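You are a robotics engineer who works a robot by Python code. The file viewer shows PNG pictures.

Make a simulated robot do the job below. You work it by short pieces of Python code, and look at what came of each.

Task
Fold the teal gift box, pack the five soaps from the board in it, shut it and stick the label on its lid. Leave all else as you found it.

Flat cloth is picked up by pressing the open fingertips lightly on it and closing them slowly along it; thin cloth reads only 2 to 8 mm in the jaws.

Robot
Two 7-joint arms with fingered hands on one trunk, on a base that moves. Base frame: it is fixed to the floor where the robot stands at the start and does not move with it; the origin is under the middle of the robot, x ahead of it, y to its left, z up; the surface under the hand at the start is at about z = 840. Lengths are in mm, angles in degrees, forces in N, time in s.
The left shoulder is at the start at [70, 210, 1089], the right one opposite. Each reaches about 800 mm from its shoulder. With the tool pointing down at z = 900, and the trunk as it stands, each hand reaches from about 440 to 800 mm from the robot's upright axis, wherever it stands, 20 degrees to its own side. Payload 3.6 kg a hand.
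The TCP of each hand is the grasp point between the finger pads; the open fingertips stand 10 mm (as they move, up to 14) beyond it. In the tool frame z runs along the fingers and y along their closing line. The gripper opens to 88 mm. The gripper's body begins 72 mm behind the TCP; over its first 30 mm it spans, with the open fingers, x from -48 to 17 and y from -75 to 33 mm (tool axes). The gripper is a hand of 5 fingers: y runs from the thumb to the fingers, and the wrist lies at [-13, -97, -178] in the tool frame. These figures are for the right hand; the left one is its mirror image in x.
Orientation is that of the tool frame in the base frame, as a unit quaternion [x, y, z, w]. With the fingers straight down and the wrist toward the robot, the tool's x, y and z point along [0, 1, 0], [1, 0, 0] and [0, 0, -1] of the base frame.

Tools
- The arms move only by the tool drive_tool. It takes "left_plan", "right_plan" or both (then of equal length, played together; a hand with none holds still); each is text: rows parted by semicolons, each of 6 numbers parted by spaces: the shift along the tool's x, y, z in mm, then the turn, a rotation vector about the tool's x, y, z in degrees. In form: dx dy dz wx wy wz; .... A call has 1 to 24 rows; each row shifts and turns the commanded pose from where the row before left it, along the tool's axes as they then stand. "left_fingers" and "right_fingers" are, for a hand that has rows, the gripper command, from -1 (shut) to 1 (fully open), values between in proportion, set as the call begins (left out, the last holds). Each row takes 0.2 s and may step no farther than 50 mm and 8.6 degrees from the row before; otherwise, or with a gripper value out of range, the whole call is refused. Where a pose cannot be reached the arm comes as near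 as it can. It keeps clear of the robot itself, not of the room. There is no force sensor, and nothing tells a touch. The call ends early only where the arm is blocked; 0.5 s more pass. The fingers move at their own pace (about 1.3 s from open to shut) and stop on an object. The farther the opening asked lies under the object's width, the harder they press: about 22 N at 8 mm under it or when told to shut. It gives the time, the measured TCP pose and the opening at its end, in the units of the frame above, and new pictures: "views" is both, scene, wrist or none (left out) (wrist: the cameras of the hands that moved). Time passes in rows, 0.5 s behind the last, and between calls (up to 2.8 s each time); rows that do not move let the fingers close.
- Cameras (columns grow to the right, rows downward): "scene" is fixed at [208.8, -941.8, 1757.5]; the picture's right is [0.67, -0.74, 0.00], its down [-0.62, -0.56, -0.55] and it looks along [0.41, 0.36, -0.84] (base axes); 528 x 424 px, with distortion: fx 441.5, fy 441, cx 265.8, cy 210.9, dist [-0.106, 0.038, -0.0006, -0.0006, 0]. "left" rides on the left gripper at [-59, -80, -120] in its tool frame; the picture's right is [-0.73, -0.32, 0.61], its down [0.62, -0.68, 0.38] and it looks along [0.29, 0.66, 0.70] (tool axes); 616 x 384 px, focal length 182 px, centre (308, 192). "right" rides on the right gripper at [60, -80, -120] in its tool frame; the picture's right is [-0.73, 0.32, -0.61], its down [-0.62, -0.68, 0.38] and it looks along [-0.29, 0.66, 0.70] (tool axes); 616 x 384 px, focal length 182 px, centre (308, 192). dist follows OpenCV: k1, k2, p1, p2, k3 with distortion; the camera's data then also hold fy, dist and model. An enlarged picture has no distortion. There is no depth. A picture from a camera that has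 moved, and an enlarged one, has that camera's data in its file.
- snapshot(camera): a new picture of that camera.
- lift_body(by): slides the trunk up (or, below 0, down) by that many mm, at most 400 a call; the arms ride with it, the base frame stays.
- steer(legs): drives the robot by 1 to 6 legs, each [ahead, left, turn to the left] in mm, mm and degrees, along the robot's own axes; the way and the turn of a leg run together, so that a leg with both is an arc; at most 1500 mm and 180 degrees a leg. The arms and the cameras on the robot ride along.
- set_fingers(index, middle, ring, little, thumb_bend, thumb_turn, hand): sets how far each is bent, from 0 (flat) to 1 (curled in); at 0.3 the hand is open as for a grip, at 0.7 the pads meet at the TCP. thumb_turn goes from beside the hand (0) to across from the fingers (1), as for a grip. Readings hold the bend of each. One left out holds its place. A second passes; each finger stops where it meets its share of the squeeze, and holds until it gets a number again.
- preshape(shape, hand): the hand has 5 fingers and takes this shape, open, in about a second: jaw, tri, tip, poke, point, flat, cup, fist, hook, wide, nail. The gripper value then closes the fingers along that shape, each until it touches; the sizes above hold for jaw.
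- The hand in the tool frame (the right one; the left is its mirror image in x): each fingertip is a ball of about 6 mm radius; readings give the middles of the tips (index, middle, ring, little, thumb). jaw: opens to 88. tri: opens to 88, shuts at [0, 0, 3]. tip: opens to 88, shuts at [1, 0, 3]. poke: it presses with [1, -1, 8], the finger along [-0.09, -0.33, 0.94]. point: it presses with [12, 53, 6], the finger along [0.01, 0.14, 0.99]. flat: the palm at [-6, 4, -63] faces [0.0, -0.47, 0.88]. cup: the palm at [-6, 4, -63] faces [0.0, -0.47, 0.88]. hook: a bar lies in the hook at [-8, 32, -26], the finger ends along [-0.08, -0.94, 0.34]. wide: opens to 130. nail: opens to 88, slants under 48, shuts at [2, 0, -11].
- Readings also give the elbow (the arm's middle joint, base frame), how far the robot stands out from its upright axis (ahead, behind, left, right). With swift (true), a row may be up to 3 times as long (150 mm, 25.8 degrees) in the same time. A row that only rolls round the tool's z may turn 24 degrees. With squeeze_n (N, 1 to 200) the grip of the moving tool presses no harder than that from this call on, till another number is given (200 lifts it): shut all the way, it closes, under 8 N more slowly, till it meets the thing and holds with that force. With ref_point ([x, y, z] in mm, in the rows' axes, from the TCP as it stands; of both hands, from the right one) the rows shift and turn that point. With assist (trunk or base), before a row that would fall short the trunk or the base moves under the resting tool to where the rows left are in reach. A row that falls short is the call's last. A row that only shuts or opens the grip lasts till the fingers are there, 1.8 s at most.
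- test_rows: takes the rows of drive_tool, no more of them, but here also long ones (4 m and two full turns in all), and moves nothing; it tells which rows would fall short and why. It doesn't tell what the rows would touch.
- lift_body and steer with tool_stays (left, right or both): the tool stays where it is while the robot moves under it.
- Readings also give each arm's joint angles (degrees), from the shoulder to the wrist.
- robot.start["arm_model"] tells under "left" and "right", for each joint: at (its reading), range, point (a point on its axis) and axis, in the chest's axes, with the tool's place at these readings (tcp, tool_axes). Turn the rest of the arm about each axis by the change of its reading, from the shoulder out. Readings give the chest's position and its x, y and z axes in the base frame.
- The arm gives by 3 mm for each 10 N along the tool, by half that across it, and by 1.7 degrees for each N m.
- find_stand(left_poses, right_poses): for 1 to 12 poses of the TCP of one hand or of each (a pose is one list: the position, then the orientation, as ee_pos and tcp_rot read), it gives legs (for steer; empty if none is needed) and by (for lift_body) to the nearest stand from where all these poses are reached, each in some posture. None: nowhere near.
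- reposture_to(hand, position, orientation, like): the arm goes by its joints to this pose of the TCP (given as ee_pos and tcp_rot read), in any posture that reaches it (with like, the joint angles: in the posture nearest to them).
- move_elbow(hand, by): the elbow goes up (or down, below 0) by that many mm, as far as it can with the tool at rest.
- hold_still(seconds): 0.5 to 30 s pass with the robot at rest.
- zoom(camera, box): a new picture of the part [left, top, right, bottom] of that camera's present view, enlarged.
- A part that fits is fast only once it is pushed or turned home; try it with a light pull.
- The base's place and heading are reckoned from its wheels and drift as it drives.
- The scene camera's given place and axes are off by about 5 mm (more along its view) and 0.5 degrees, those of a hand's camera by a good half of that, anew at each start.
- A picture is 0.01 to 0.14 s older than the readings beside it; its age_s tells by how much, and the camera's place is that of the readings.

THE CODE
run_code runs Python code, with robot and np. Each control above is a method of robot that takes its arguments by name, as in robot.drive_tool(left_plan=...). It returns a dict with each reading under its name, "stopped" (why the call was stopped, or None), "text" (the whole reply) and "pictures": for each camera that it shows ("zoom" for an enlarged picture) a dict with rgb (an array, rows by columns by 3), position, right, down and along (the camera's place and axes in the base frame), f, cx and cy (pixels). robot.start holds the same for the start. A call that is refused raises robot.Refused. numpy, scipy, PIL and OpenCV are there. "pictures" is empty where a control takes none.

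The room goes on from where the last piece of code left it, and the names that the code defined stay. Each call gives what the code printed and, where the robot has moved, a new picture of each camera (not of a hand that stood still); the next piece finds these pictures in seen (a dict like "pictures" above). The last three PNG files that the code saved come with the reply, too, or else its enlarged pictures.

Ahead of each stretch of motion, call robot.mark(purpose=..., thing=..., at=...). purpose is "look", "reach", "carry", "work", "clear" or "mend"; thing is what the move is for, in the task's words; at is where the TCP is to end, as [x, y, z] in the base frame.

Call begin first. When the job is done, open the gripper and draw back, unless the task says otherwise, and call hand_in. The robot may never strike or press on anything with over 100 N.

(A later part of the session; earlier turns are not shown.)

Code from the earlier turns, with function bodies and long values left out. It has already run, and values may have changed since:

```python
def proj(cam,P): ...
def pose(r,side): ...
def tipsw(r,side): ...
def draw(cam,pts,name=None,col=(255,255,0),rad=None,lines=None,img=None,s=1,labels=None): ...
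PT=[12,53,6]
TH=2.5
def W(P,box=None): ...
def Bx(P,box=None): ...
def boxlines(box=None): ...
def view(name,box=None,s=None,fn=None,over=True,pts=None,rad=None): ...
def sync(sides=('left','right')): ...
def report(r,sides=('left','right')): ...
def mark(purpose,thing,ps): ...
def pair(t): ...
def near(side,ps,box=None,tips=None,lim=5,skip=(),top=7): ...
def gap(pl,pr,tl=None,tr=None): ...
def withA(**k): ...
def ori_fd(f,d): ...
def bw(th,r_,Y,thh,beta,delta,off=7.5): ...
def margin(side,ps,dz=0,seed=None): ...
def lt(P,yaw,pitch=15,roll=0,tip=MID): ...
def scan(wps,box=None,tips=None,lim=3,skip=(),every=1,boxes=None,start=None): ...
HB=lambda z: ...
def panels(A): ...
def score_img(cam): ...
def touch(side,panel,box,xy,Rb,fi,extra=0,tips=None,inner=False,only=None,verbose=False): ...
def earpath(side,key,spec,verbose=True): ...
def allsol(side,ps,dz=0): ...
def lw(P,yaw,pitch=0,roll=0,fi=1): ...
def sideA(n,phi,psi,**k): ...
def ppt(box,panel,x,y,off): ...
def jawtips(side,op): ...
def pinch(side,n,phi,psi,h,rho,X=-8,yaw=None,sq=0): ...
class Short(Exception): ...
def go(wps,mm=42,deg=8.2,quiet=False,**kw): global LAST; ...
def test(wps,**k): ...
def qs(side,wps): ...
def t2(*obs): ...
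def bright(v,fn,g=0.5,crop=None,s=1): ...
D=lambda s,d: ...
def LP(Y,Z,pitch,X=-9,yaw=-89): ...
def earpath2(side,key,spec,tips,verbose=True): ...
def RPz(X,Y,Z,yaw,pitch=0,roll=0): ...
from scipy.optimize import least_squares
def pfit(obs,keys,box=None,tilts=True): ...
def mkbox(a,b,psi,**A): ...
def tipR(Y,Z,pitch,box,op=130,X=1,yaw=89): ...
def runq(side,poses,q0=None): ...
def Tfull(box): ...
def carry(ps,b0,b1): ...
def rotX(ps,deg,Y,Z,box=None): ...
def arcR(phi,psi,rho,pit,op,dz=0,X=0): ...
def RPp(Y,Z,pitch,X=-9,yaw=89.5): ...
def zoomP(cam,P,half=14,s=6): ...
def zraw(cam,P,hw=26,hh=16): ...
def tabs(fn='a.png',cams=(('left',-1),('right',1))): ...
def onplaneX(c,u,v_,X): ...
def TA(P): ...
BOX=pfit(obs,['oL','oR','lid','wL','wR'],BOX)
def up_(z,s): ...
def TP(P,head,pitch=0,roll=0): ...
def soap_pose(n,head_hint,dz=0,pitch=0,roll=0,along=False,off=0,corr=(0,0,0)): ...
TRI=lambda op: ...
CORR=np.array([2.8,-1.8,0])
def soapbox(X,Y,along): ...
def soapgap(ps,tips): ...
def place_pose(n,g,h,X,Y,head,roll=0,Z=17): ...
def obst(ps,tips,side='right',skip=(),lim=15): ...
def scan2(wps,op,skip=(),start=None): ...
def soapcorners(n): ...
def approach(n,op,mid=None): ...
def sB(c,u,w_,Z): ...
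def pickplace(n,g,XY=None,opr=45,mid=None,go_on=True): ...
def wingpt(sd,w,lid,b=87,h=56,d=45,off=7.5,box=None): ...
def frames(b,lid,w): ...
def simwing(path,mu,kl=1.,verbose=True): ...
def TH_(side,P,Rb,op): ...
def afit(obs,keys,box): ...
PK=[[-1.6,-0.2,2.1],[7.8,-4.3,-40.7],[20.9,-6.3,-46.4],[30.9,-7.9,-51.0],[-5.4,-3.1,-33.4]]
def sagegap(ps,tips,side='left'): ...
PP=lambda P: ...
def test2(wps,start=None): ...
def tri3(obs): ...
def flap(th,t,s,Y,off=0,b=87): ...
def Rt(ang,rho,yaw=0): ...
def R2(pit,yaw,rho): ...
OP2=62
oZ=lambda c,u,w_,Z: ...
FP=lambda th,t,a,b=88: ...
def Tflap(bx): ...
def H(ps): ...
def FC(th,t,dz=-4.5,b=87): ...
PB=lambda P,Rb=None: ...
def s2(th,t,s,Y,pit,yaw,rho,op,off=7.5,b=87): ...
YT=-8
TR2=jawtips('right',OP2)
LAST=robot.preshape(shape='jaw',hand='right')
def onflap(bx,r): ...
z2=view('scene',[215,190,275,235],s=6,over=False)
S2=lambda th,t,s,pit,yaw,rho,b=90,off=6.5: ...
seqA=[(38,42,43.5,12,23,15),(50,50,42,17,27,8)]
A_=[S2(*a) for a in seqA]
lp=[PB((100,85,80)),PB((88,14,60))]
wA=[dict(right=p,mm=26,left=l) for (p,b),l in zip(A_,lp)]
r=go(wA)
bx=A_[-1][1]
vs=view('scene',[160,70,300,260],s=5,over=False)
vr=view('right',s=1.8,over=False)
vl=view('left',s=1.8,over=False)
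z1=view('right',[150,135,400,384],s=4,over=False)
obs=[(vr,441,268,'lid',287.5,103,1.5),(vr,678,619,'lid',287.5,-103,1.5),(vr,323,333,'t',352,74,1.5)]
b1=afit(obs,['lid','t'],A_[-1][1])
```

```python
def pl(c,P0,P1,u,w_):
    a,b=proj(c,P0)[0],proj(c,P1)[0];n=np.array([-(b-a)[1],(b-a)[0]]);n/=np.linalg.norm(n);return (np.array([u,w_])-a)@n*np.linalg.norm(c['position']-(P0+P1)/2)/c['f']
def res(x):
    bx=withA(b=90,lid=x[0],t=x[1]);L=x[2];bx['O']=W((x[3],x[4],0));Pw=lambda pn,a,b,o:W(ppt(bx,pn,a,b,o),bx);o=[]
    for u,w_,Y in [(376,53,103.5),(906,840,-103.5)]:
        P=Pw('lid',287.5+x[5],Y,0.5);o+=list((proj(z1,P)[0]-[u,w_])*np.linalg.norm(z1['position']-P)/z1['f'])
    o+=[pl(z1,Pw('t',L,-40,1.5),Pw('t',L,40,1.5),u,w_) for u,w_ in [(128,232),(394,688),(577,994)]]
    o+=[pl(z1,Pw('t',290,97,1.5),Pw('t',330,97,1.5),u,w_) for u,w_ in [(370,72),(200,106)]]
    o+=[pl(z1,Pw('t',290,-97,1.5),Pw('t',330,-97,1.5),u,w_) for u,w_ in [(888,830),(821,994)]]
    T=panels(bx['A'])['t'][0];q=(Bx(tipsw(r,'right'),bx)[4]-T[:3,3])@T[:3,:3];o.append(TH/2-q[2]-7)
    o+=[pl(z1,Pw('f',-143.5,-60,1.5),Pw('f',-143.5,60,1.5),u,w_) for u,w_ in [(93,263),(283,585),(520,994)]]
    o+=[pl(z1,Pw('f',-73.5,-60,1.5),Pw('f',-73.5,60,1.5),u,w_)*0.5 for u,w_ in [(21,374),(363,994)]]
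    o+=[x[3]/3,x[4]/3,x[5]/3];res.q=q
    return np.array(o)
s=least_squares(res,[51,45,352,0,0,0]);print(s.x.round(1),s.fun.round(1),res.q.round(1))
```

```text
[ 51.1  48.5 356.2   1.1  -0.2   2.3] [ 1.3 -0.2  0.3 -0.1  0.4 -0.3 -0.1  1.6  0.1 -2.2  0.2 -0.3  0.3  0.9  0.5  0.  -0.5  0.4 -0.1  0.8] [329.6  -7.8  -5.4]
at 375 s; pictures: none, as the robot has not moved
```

```python
BOX['O']=W((1,0,0));BOX['A'].update(lid=51,t=48.5)
stop=D('left',(-8,0,-1))
seqB=[(52,60,41,19,27,6),(53.5,75,39.5,21,27,4),(55,90,38,23,27,2),(56,101,37,24,27,1),(57,110,36,25,27,0)]
B_=[S2(*a) for a in seqB]
for p,b in B_: print(Bx(p[0]).round(),near('right',p,b,TR2,lim=8),'|',near('left',stop,b,PK,lim=6),gap(stop,p,PK,TR2))
wB=[dict(left=stop)]+[dict(right=p,mm=12) for p,b in B_]
if test2(wB):
    mark('work','front flap of the lid',B_[-1][0]);r=go(wB);bx=B_[-1][1]
    print('thumb target',flap(57,110,36,YT,6.5,b=90)[0].round(1))
    vs=view('scene',[160,70,300,260],s=5,over=False);draw(vs,None,'a.png',lines=[l-CORR for l in boxlines(bx)],rad=6)
    z1=view('right',[150,135,400,384],s=4,over=False);bright(z1,'b.png',0.6);draw(z1,tipsw(r,'right'),'c.png',lines=boxlines(bx),rad=6)
```

```text
[-49.   9. 163.] thumbtip/t -2 | indextip/b -3, thumb1/lid 2, thumbtip/lid 2 (23, 'camera', 'index2')
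[-47.   9. 151.] thumbtip/t -2 | indextip/b -3, thumb1/lid 2, thumbtip/lid 3 (25, 'camera', 'index1')
[-41.   9. 141.] thumbtip/t -2, indextip/lid 7 | indextip/b -3, thumb1/lid 3, thumbtip/lid 4 (25, 'camera', 'index1')
[-36.   9. 135.] thumbtip/t -2, indextip/lid 8 | indextip/b -3, thumb1/lid 3, thumbtip/lid 4 (24, 'camera', 'index1')
[-32.   9. 132.] thumbtip/t -2 | indextip/b -3, thumb1/lid 4, thumbtip/lid 4 (24, 'camera', 'index1')
7 rows: every row is in reach
left t 377.4 tcpB [84.1 15.8 63. ] ypr [-50.    0.3 -20.2] err [3.3 0.5 2.6] 0.4deg open 0.1 
  q [78.2, 19.6, -104.7, 57.9, 130.5, -41.4, -33.4] elbowB [-167.  269.  333.] bend [0.71, 0.93, 0.95, 0.96, 1.0, 1.0] 
  tips [[-2.2, -0.3, 2.4], [8.3, -2.8, -39.0], [21.4, -6.0, -45.4], [31.4, -7.1, -52.1], [-4.8, -3.0, -33.7]] 
  tipsB [[81.7, 14.2, 61.5], [98.5, 31.8, 96.7], [107.5, 43.6, 98.2], [115.8, 51.9, 101.0], [87.5, 22.8, 96.3]]
right t 377.4 tcpB [-31.8   8.5 130.3] ypr [ 24.8  22.1 -11. ] err [ 0.2 -0.3 -1.3] 0.5deg open 56.6 
  q [96.8, 13.8, -125.7, 122.4, 15.7, -80.3, 108.7] elbowB [-101. -278.  419.] bend [0.42, 0.42, 0.42, 0.41, 0.47, 1.0] 
  tips [[4.9, 36.0, 4.6], [-8.7, 36.5, 3.2], [-22.6, 37.4, 0.2], [-35.6, 39.0, -11.8], [-1.5, -31.9, 1.8]] 
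  tipsB [[-2.8, 29.2, 138.5], [2.7, 17.4, 142.5], [7.9, 5.4, 148.2], [9.6, -5.4, 162.2], [-56.3, -7.3, 117.2]]
thumb target [-61.3  -8.  116.3]
at 377 s; pictures: scene, right, left, a.png, b.png, c.png
```

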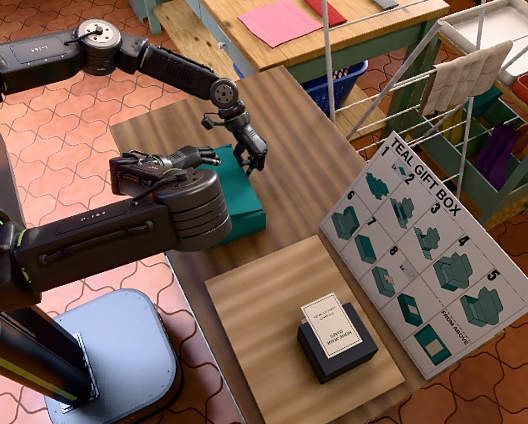

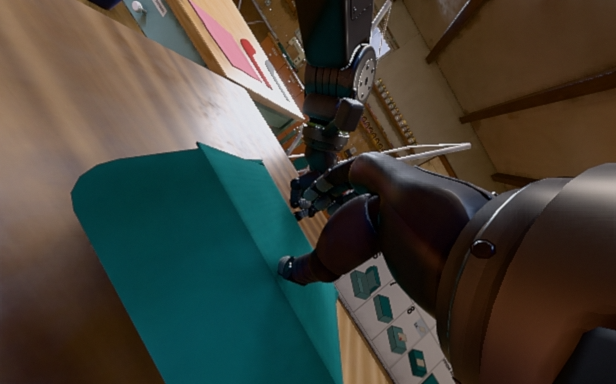

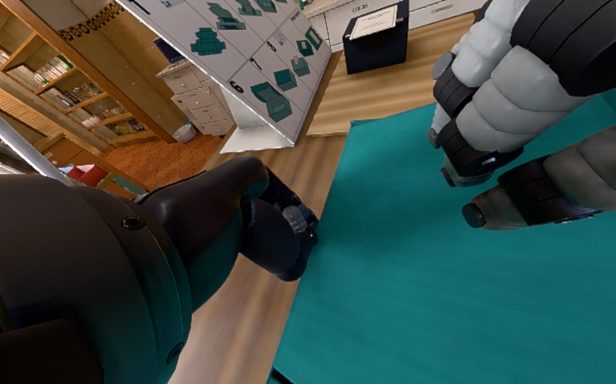

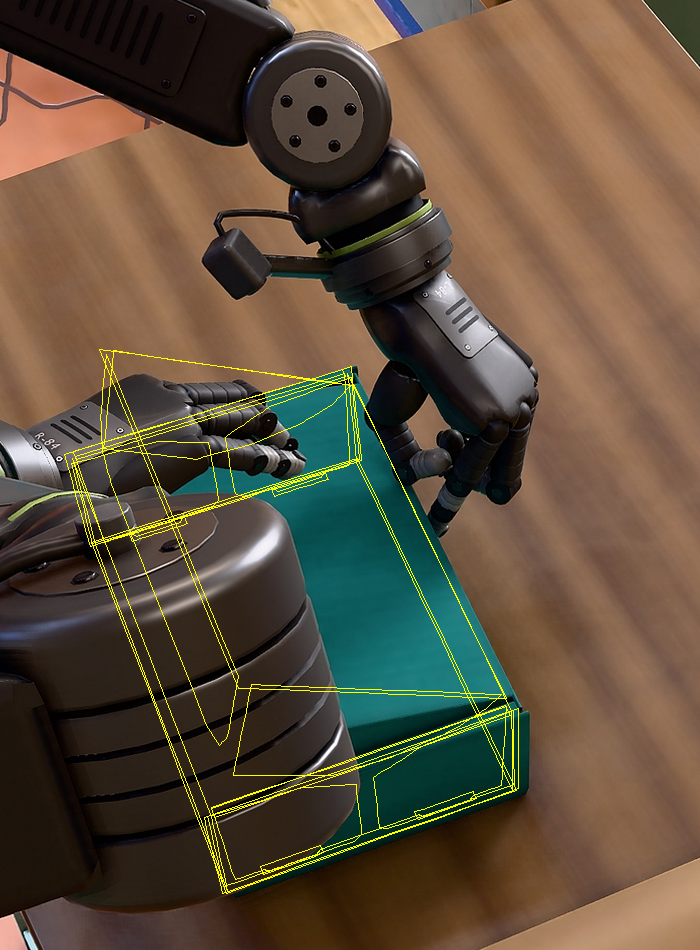

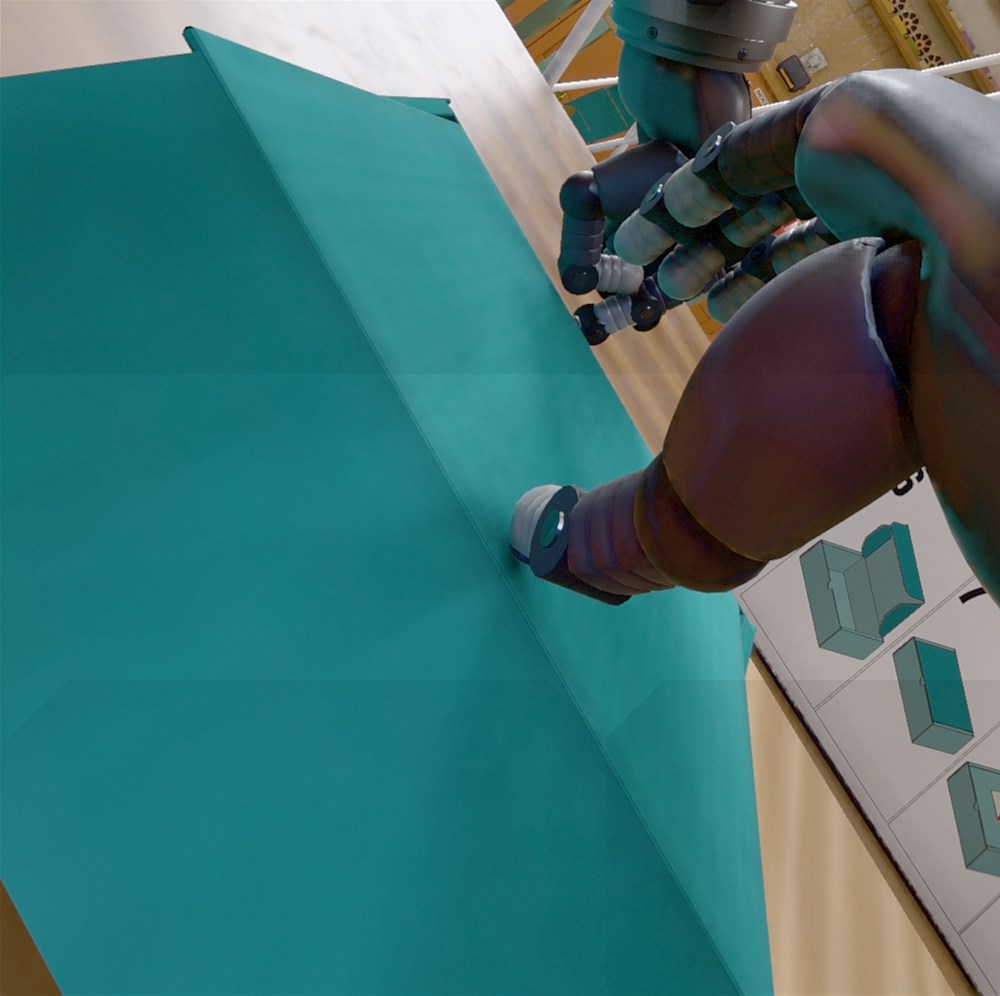

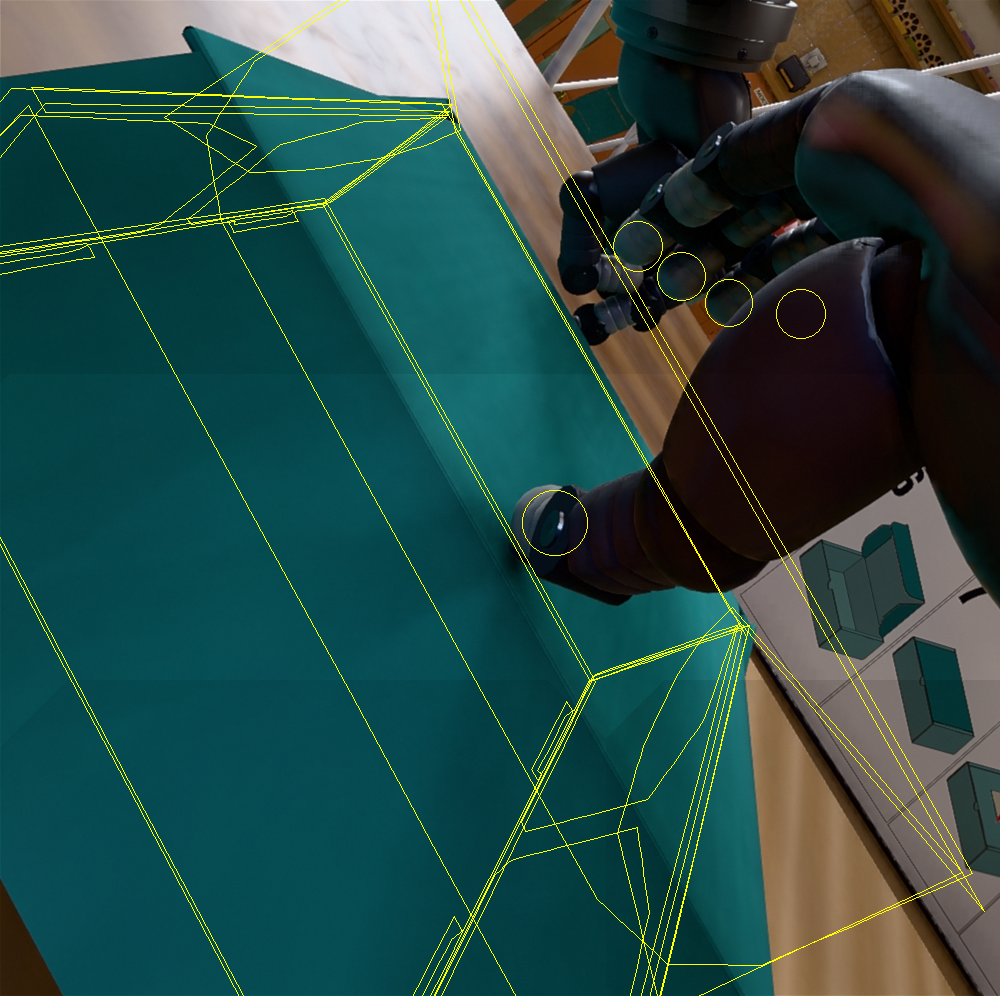

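```python
vr=view('right',s=1.8,over=False);vl=view('left',s=1.8,over=False)
z2=view('right',[50,130,300,384],s=4,over=False);bright(z2,'a.png',0.6)
z3=view('left',[400,0,616,240],s=4,over=False);bright(z3,'b.png',0.8)
obs=[(z1,188,30,'lid',289,103.5,0.5),(vr,356,256,'lid',289,103.5,0.5),(vr,128,350,'t',356,74,0)]
b1=afit(obs,['lid','t'],withA(lid=74,t=38));onflap(b1,r)
print('back corners',sB(vs,529,713,73).round(1),sB(vs,527,794,0).round(1),sB(vs,357,369,73).round(1))
```

```text
res mm [1.5 1.5 2.2]
{'lid': np.float64(75.3), 't': np.float64(17.6)}
thumb s -9.4 Y -7.3 off 8.5 abs lid 75.3
back corners [  78.9 -114.5   73. ] [  78.2 -113.8    0. ] [ 77.5 110.3  73. ]
at 377 s; pictures: a.png, b.png
```

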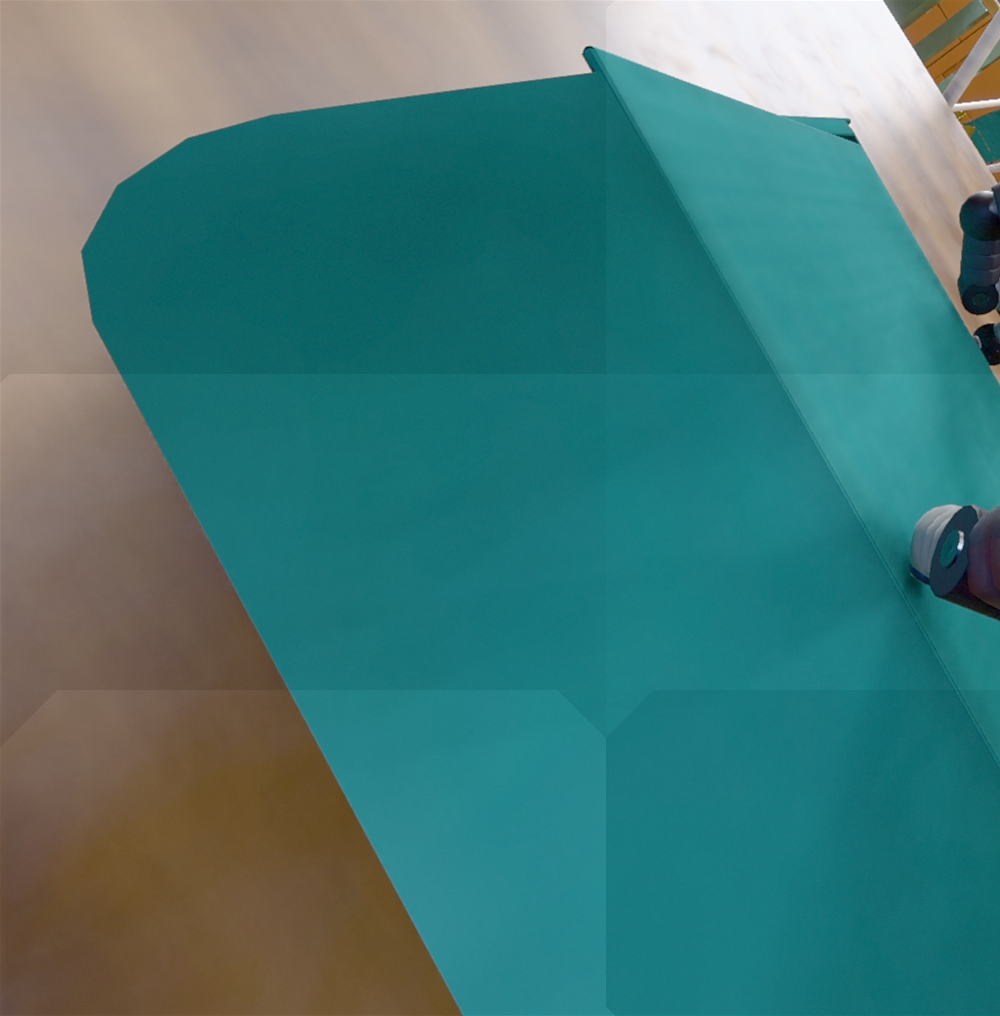

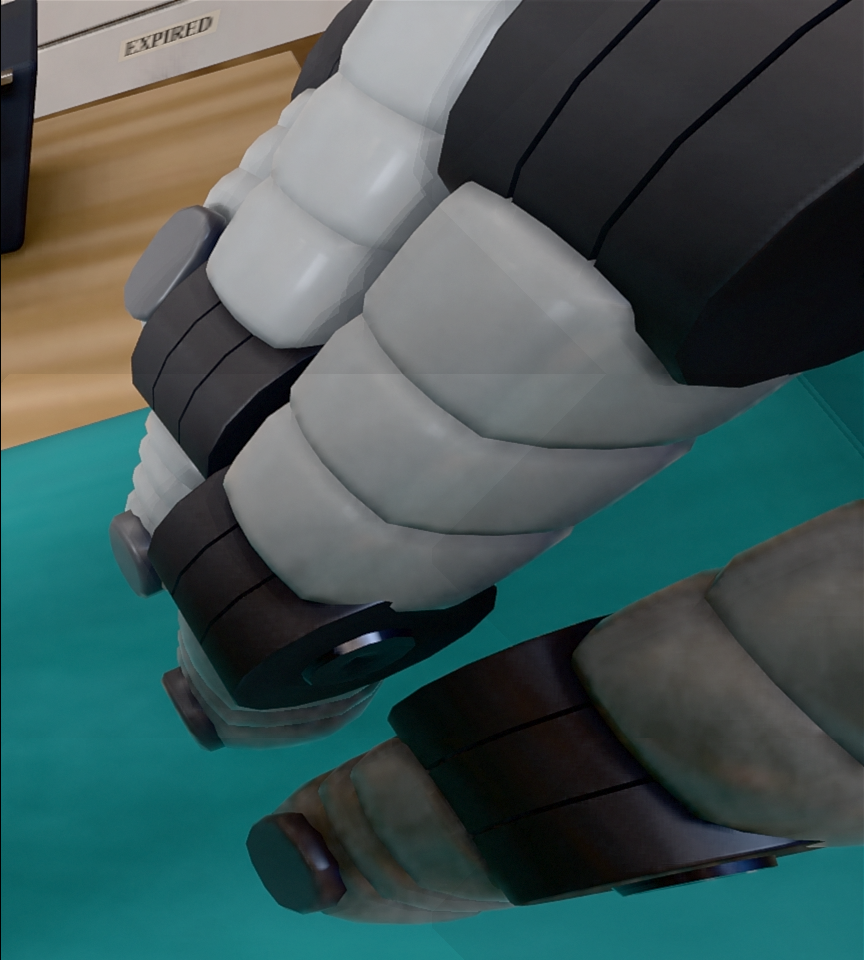

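```python
def fitflap(c,corners,tip,sideL=(),sideR=(),hinge_=(),front=(),x0=(75,35),contact=None,b=90):
    def res(x):
        bx=withA(b=b,lid=x[0]-(b-90),t=x[1]);bx['O']=W((x[2],x[3],0));bx['psi']=BOX['psi']+x[4];Pw=lambda pn,a,b_,o:W(ppt(bx,pn,a,b_,o),bx);o=[]
        for u,w_,Y in corners:
            P=Pw('lid',289.5,Y,0.5);o+=list((proj(c,P)[0]-[u,w_])*np.linalg.norm(c['position']-P)/c['f'])
        o+=[pl(c,Pw('t',356,-40,1.5),Pw('t',356,40,1.5),u,w_) for u,w_ in tip]
        o+=[pl(c,Pw('t',290,97,1.5),Pw('t',330,97,1.5),u,w_) for u,w_ in sideL]
        o+=[pl(c,Pw('t',290,-97,1.5),Pw('t',330,-97,1.5),u,w_) for u,w_ in sideR]
        o+=[pl(c,Pw('lid',288.5,-40,1.5),Pw('lid',288.5,40,1.5),u,w_) for u,w_ in hinge_]
        o+=[pl(c,Pw('f',-143.5,-60,1.5),Pw('f',-143.5,60,1.5),u,w_) for u,w_ in front]
        if contact:
            T=panels(bx['A'])[contact][0];q=(Bx(tipsw(LAST,'right'),bx)[4]-T[:3,3])@T[:3,:3];o.append(TH/2-q[2]-7)
        o+=[x[2]/3,x[3]/3,x[4]/1.5];res.bx=bx
        return np.array(o)
    s=least_squares(res,[*x0,0,0,0]);res(s.x);print('th,t,dX,dY,dpsi',s.x.round(1),s.fun.round(1));onflap(res.bx,LAST);return res.bx
b1=fitflap(z2,[(588,50,103.5)],[(92,321),(462,1015)],[(592,73),(272,115)],hinge_=[(800,420),(998,768)],contact='lid')
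```

```text
th,t,dX,dY,dpsi [75.7 33.4  3.   0.7  0.3] [ 1.2 -1.   0.8  1.   1.  -0.4 -2.4 -2.2  4.1  1.   0.2  0.2]
thumb s -11.9 Y -7.3 off 6.3 abs lid 75.7
at 377 s; pictures: none, as the robot has not moved
```

```python
BOX['O']=W((2.5,0.5,0));BOX['psi']+=0.3;BOX['A'].update(lid=75.7,t=33.4)
YT=-12;T88=jawtips('right',88)
S3=lambda th,t,s,pit,yaw=25,rho=0,off=6.5:s2(th,t,s,YT,pit,yaw,rho,88,off,90)
seqC=[(76,34,12,19),(77,38,31,15),(78,42,48,13),(79,55,47,17),(79,67,45.5,21),(78,77,44,23),(73,86,43.5,21),(66,94,43,19),(60,102,42.5,18),(57,108,42,17),(66,106,41.5,13),(71,102,41.5,11)]
C_=[S3(*a) for a in seqC];Q,e=runq('right',[p for p,b in C_]);print(e)
for (p,b),a,q in zip(C_,seqC,Q): print(a[:2],Bx(p[0]).round(),q[5],near('right',p,b,T88,lim=9),'|',gap(pose(LAST,'left'),p,PK,T88),'tip',ppt(b,'t',356,0,1.5).round()[::2])
```

```text
0.2709058671138936
(76, 34) [-37.   9. 125.] -76.0 thumbtip/t -2, thumbtip/lid 7 | (29, 'camera', 'middle1') tip [-131.   84.]
(77, 38) [-54.   9. 110.] -75.0 thumbtip/t -2 | (43, 'camera', 'middle1') tip [-129.   76.]
(78, 42) [-68.   9.  95.] -75.0 thumbtip/t -2, indextip/lid 1, middletip/lid 3, ringtip/lid 9 | (60, 'camera', 'middle1') tip [-127.   69.]
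(79, 55) [-63.   9.  86.] -78.0 indextip/lid -2, thumbtip/t -2, middletip/lid 0, ringtip/lid 6 | (59, 'thumb0', 'middle2') tip [-118.   53.]
(79, 67) [-56.   9.  83.] -81.0 thumbtip/t -2, indextip/lid -1, middletip/lid 2, ringtip/lid 7 | (54, 'thumb0', 'middle2') tip [-107.   43.]
(78, 77) [-50.   9.  84.] -81.0 thumbtip/t -2, indextip/lid 0, middletip/lid 4 | (50, 'thumb0', 'middle2') tip [-97.  40.]
(73, 86) [-44.   9.  93.] -78.0 thumbtip/t -2, indextip/lid 3, thumbtip/f 5, middletip/lid 6 | (43, 'thumb0', 'middle2') tip [-90.  50.]
(66, 94) [-36.   9. 108.] -74.0 thumbtip/t -2, indextip/lid 8 | (38, 'thumb0', 'middletip') tip [-82.  66.]
(60, 102) [-27.   9. 121.] -72.0 thumbtip/t -2 | (30, 'camera', 'index1') tip [-73.  79.]
(57, 108) [-21.   9. 126.] -69.0 thumbtip/t -2 | (25, 'camera', 'index1') tip [-66.  84.]
(66, 106) [-26.   9. 102.] -66.0 thumbtip/t -2, indextip/lid 3, middletip/lid 6, thumb1/t 7 | (25, 'thumb0', 'middle2') tip [-69.  62.]
(71, 102) [-29.   9.  88.] -64.0 indextip/lid -6, middletip/lid -4, thumbtip/t -2, thumbtip/f -0, ringtip/lid 2, thumb1/t 6, index2/lid 7 | (25, 'thumb0', 'middle2') tip [-72.  51.]
at 377 s; pictures: none, as the robot has not moved
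```

```python
sync(['right'])
S3=lambda th,t,s,pit,yaw=26,rho=5,off=6.5:s2(th,t,s,YT,pit,yaw,rho,88,off,90)
C_=[S3(*a) for a in [(75.5,34,10,20),(76,38,30,16),(77,42,48,13)]]
mark('mend','front flap of the lid',C_[-1][0])
r=go([dict(right=p,mm=20) for p,b in C_],right_fingers=1)
z2=view('right',[50,130,330,384],s=3.6,over=False);bright(z2,'a.png',0.6);draw(z2,tipsw(r,'right'),'b.png',lines=boxlines(C_[-1][1]),rad=6)
```

```text
right t 379.3 tcpB [-65.3  10.1  97.5] ypr [26.3 11.8 -1. ] err [ 2.7  0.3 -0.5] 0.3deg open 81.5 
  q [93.2, 17.6, -124.1, 122.8, 20.0, -70.2, 110.6] elbowB [-107. -300.  403.] bend [0.31, 0.3, 0.3, 0.33, 0.35, 0.98] 
  tips [[4.8, 48.1, 3.4], [-8.7, 49.8, 2.9], [-23.0, 50.2, 0.7], [-37.0, 46.4, -14.7], [-0.5, -49.4, 0.9]] 
  tipsB [[-24.6, 35.6, 103.9], [-17.2, 24.2, 105.0], [-11.0, 11.4, 107.4], [-11.0, -4.0, 122.0], [-108.2, -11.9, 86.6]]
at 379 s; pictures: scene, right, a.png, b.png
```

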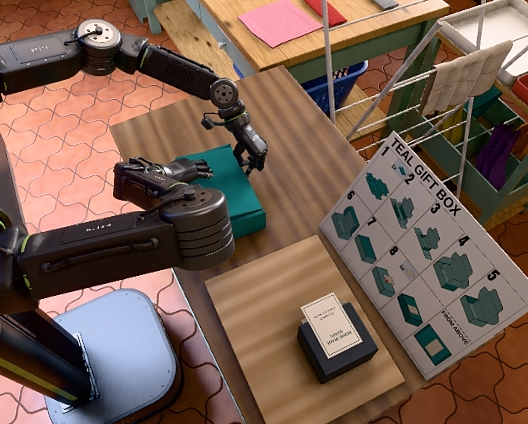

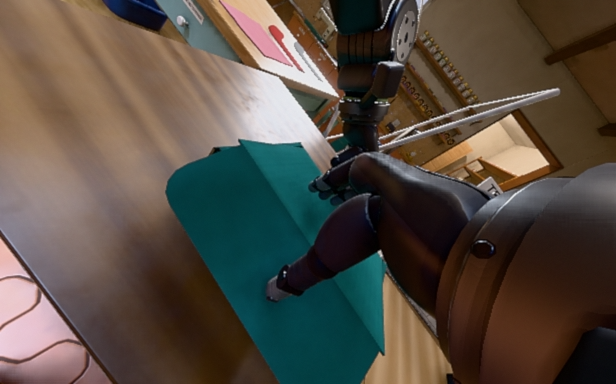

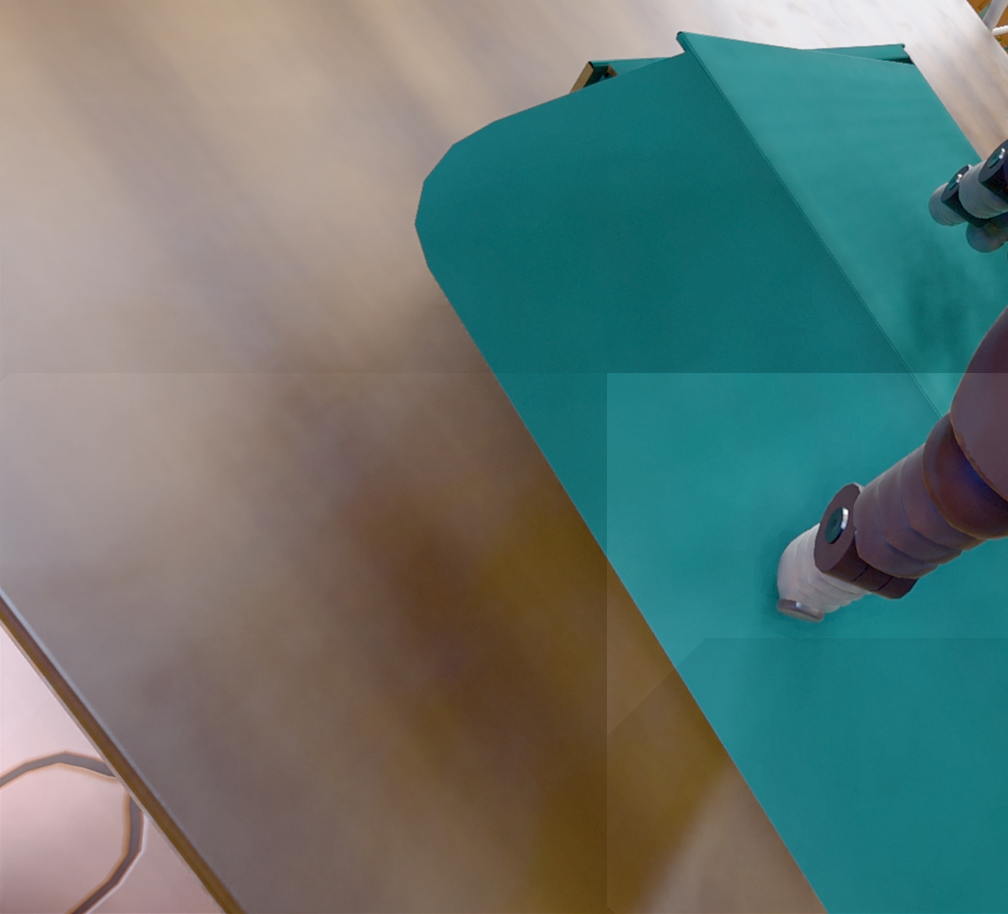

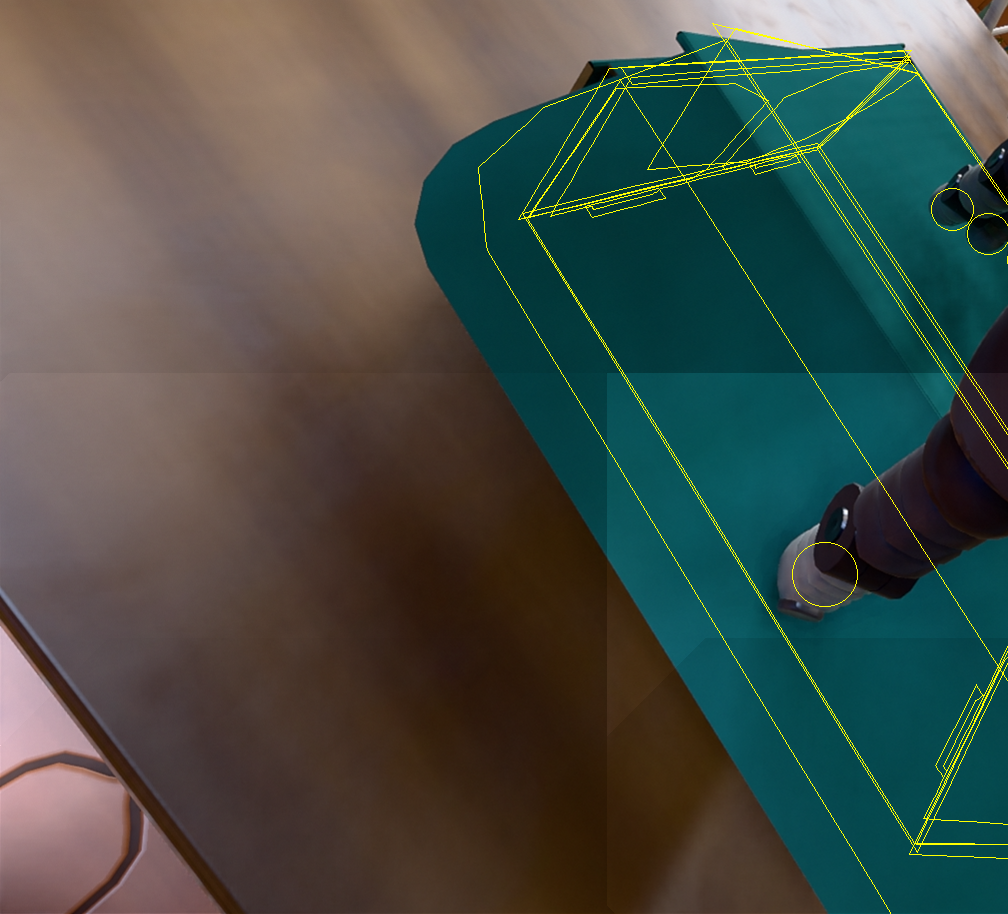

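```python
r=LAST=robot.hold_still(seconds=0.5);report(r)
def fitflap(c,pts,lines,x0=(75,35),contact=None,b=90,pri=(8,4,3),extra=()):
    def res(x):
        bx=withA(b=b,lid=x[0]-(b-90),t=x[1]);bx['O']=W((x[2],x[3],0));bx['psi']=BOX['psi']+x[4];Pw=lambda pn,a,b_,o:W(ppt(bx,pn,a,b_,o),bx);o=[]
        for cc,u,w_,k in [(c,*p) for p in pts]+list(extra):
            P=Pw(*PT[k])-(CORR if cc is vs else 0);o+=list((proj(cc,P)[0]-[u,w_])*np.linalg.norm(cc['position']-P)/cc['f']*(0.5 if cc is vs else 1))
        for k,ps in lines.items(): o+=[pl(c,Pw(*LN[k][0]),Pw(*LN[k][1]),u,w_) for u,w_ in ps]
        if contact:
            T=panels(bx['A'])[contact][0];q=(Bx(tipsw(LAST,'right'),bx)[4]-T[:3,3])@T[:3,:3];o.append(TH/2-q[2]-7)
        o+=list(x[2:]/np.array(pri));res.bx=bx
        return np.array(o)
    s=least_squares(res,[*x0,0,0,0]);res(s.x);print('th,t,dX,dY,dpsi',s.x.round(1),s.fun.round(1));onflap(res.bx,LAST);return res.bx
PT=dict(lidL=('lid',289,103,0.5),lidR=('lid',289,-103,0.5),FL=('oL',-75,184,1.5),FR=('oR',-75,-184,1.5),BL=('oL',75,184,1.5),BR=('oR',75,-184,1.5),BR0=('oR',75,-111.5,1.5),FL0=('oL',-75,111.5,1.5),FR0=('oR',-75,-111.5,1.5))
LN=dict(tip=(('t',356,-40,1.5),('t',356,40,1.5)),sL=(('t',290,97,1.5),('t',330,97,1.5)),sR=(('t',290,-97,1.5),('t',330,-97,1.5)),hinge=(('lid',288.5,-40,1.5),('lid',288.5,40,1.5)),front=(('f',-143.5,-60,1.5),('f',-143.5,60,1.5)),foot=(('f',-73.5,-60,1.5),('f',-73.5,60,1.5)))
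b1=fitflap(z2,[(680,36,'lidL'),(591,63,'FL'),(902,45,'BL')],dict(tip=[(428,266),(826,913)],sL=[(683,53),(497,119)],hinge=[(760,150),(940,415)]),contact='t')
vs=view('scene',[200,130,290,250],s=6,fn='a.png',over=False)
```

```text
left t 379.9 tcpB [81.6 15.1 63. ] ypr [-50.3   0.3 -20.2] err [3.2 0.7 2.6] 0.4deg open 0.1 
  q [78.2, 19.6, -104.7, 57.8, 130.6, -41.4, -33.5] elbowB [-168.  269.  333.] bend [0.71, 0.93, 0.95, 0.96, 1.0, 1.0] 
  tips [[-1.6, -2.0, 2.1], [8.3, -2.8, -39.0], [21.4, -6.0, -45.4], [31.4, -7.1, -52.1], [-4.8, -3.0, -33.7]] 
  tipsB [[78.6, 15.2, 61.6], [96.1, 30.9, 96.7], [105.2, 42.7, 98.2], [113.4, 51.0, 101.0], [85.1, 22.1, 96.3]]
right t 379.9 tcpB [-65.3   9.8  97.5] ypr [26.3 11.8 -1. ] err [ 2.7  0.  -0.5] 0.3deg open 79.1 
  q [93.2, 17.6, -124.1, 122.8, 20.0, -70.2, 110.6] elbowB [-107. -300.  403.] bend [0.31, 0.3, 0.3, 0.32, 0.38, 0.97] 
  tips [[4.8, 48.1, 3.4], [-8.7, 49.8, 2.9], [-23.0, 50.2, 0.7], [-35.8, 47.2, -15.0], [0.0, -47.8, 1.0]] 
  tipsB [[-24.6, 35.4, 103.9], [-17.2, 24.0, 105.0], [-11.0, 11.2, 107.4], [-10.9, -2.8, 122.4], [-107.0, -10.9, 86.8]]
th,t,dX,dY,dpsi [80.1 33.6 -0.5  1.5  0.9] [ 0.7 -0.5  1.3 -1.   0.1 -1.7  1.7  1.   1.3  0.3 -1.2 -0.9 -0.3 -0.1  0.4  0.3]
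thumb s 39.7 Y -10.9 off 6.8 abs lid 80.1
at 382 s; pictures: scene, right, a.png
```

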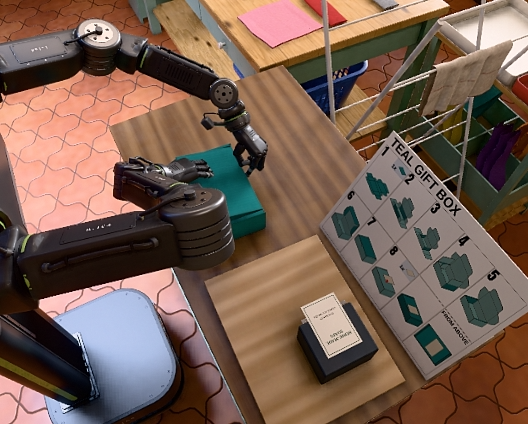

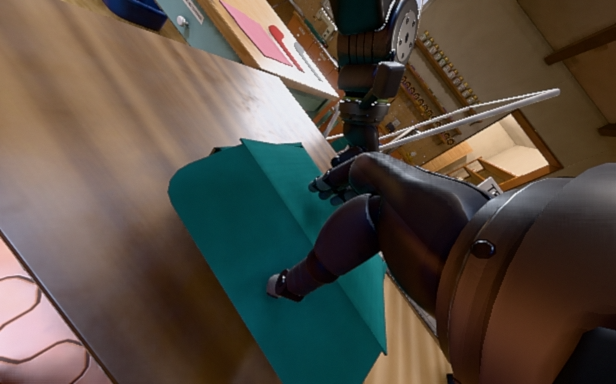

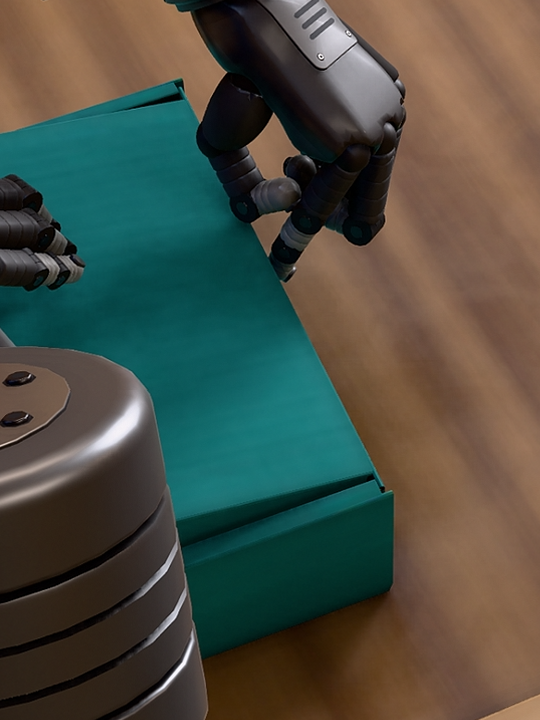

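```python
BOX['O']=W((-0.5,1,0));BOX['psi']+=0.7;sync(['right'])
YT=-11
C_=[S3(*a) for a in [(79.5,44,39,10),(79,55,38,12),(78.5,66,36.5,14),(77.5,76,35.5,16)]]
for p,b in C_: print(Bx(p[0]).round(),near('right',p,b,T88,lim=9))
mark('work','front flap of the lid',C_[-1][0])
r=go([dict(right=p,mm=8) for p,b in C_]);print('target',flap(77.5,76,35.5,YT,6.5,b=90)[0].round(1))
z2=view('right',[80,130,360,384],s=3.6,over=False);bright(z2,'a.png',0.6);draw(z2,tipsw(r,'right'),'b.png',lines=boxlines(C_[-1][1]),rad=6)
```

```text
[-60.  11.  91.] thumbtip/t -2, indextip/lid -0, middletip/lid 0, ringtip/lid 4
[-56.  11.  88.] thumbtip/t -2, indextip/lid -2, middletip/lid -1, ringtip/lid 3
[-50.  11.  87.] thumbtip/t -2, indextip/lid -2, middletip/lid -0, ringtip/lid 4
[-45.  11.  88.] thumbtip/t -2, indextip/lid 0, middletip/lid 2, ringtip/lid 6, thumbtip/f 7
right t 383.9 tcpB [-49.2   8.8  87.3] ypr [26.1 14.4 -1.9] err [-3.8 -2.  -0.5] 0.3deg open 78.2 
  q [91.9, 17.5, -125.7, 119.7, 15.5, -68.7, 110.7] elbowB [-114. -297.  396.] bend [0.31, 0.3, 0.3, 0.31, 0.38, 0.96] 
  tips [[4.8, 48.1, 3.4], [-8.7, 49.8, 2.9], [-23.0, 50.2, 0.7], [-36.0, 46.8, -16.0], [1.7, -48.7, 0.2]] 
  tipsB [[-8.9, 34.2, 95.8], [-1.6, 22.8, 97.2], [4.5, 10.0, 99.9], [3.3, -4.5, 115.7], [-92.1, -10.9, 74.9]]
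target [-88.3 -11.   73.9]
at 386 s; pictures: scene, right, a.png, b.png
```

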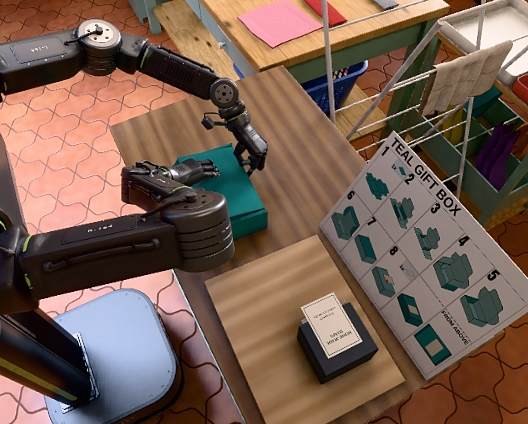

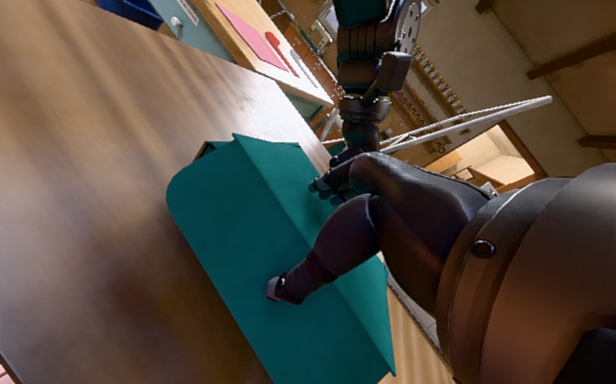

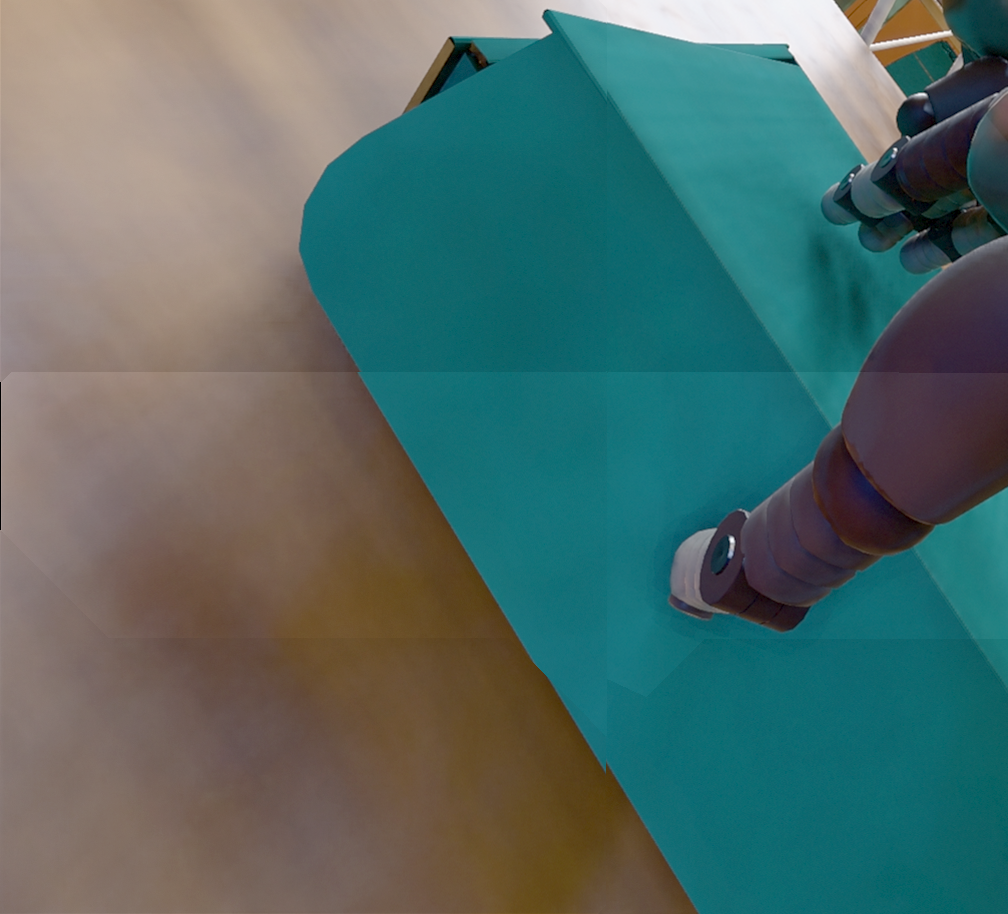

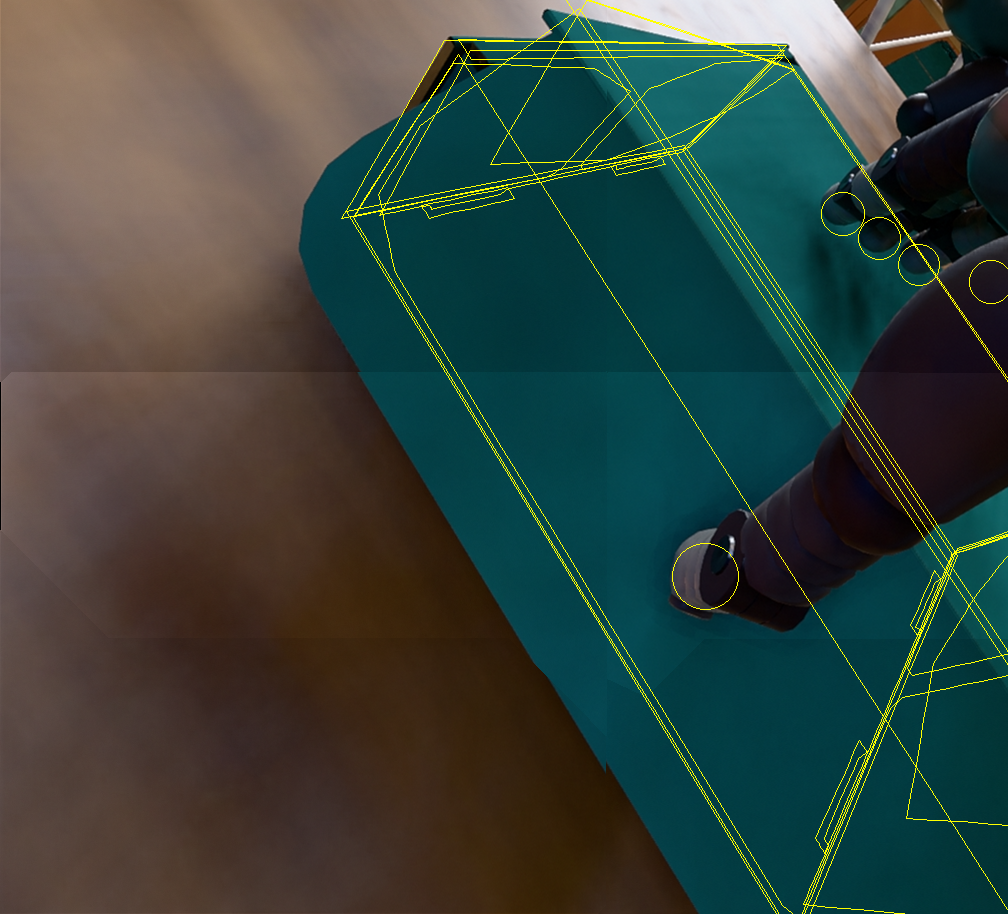

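```python
z2=view('right',[140,110,420,384],s=3.6,over=False);bright(z2,'a.png',0.6)
z3=view('right',[80,130,360,384],s=3.6,over=False);bright(z3,'b.png',0.6)
vs=view('scene',[200,130,290,250],s=6,fn='c.png',over=False)
```

```text
at 396 s; pictures: a.png, b.png, c.png
```

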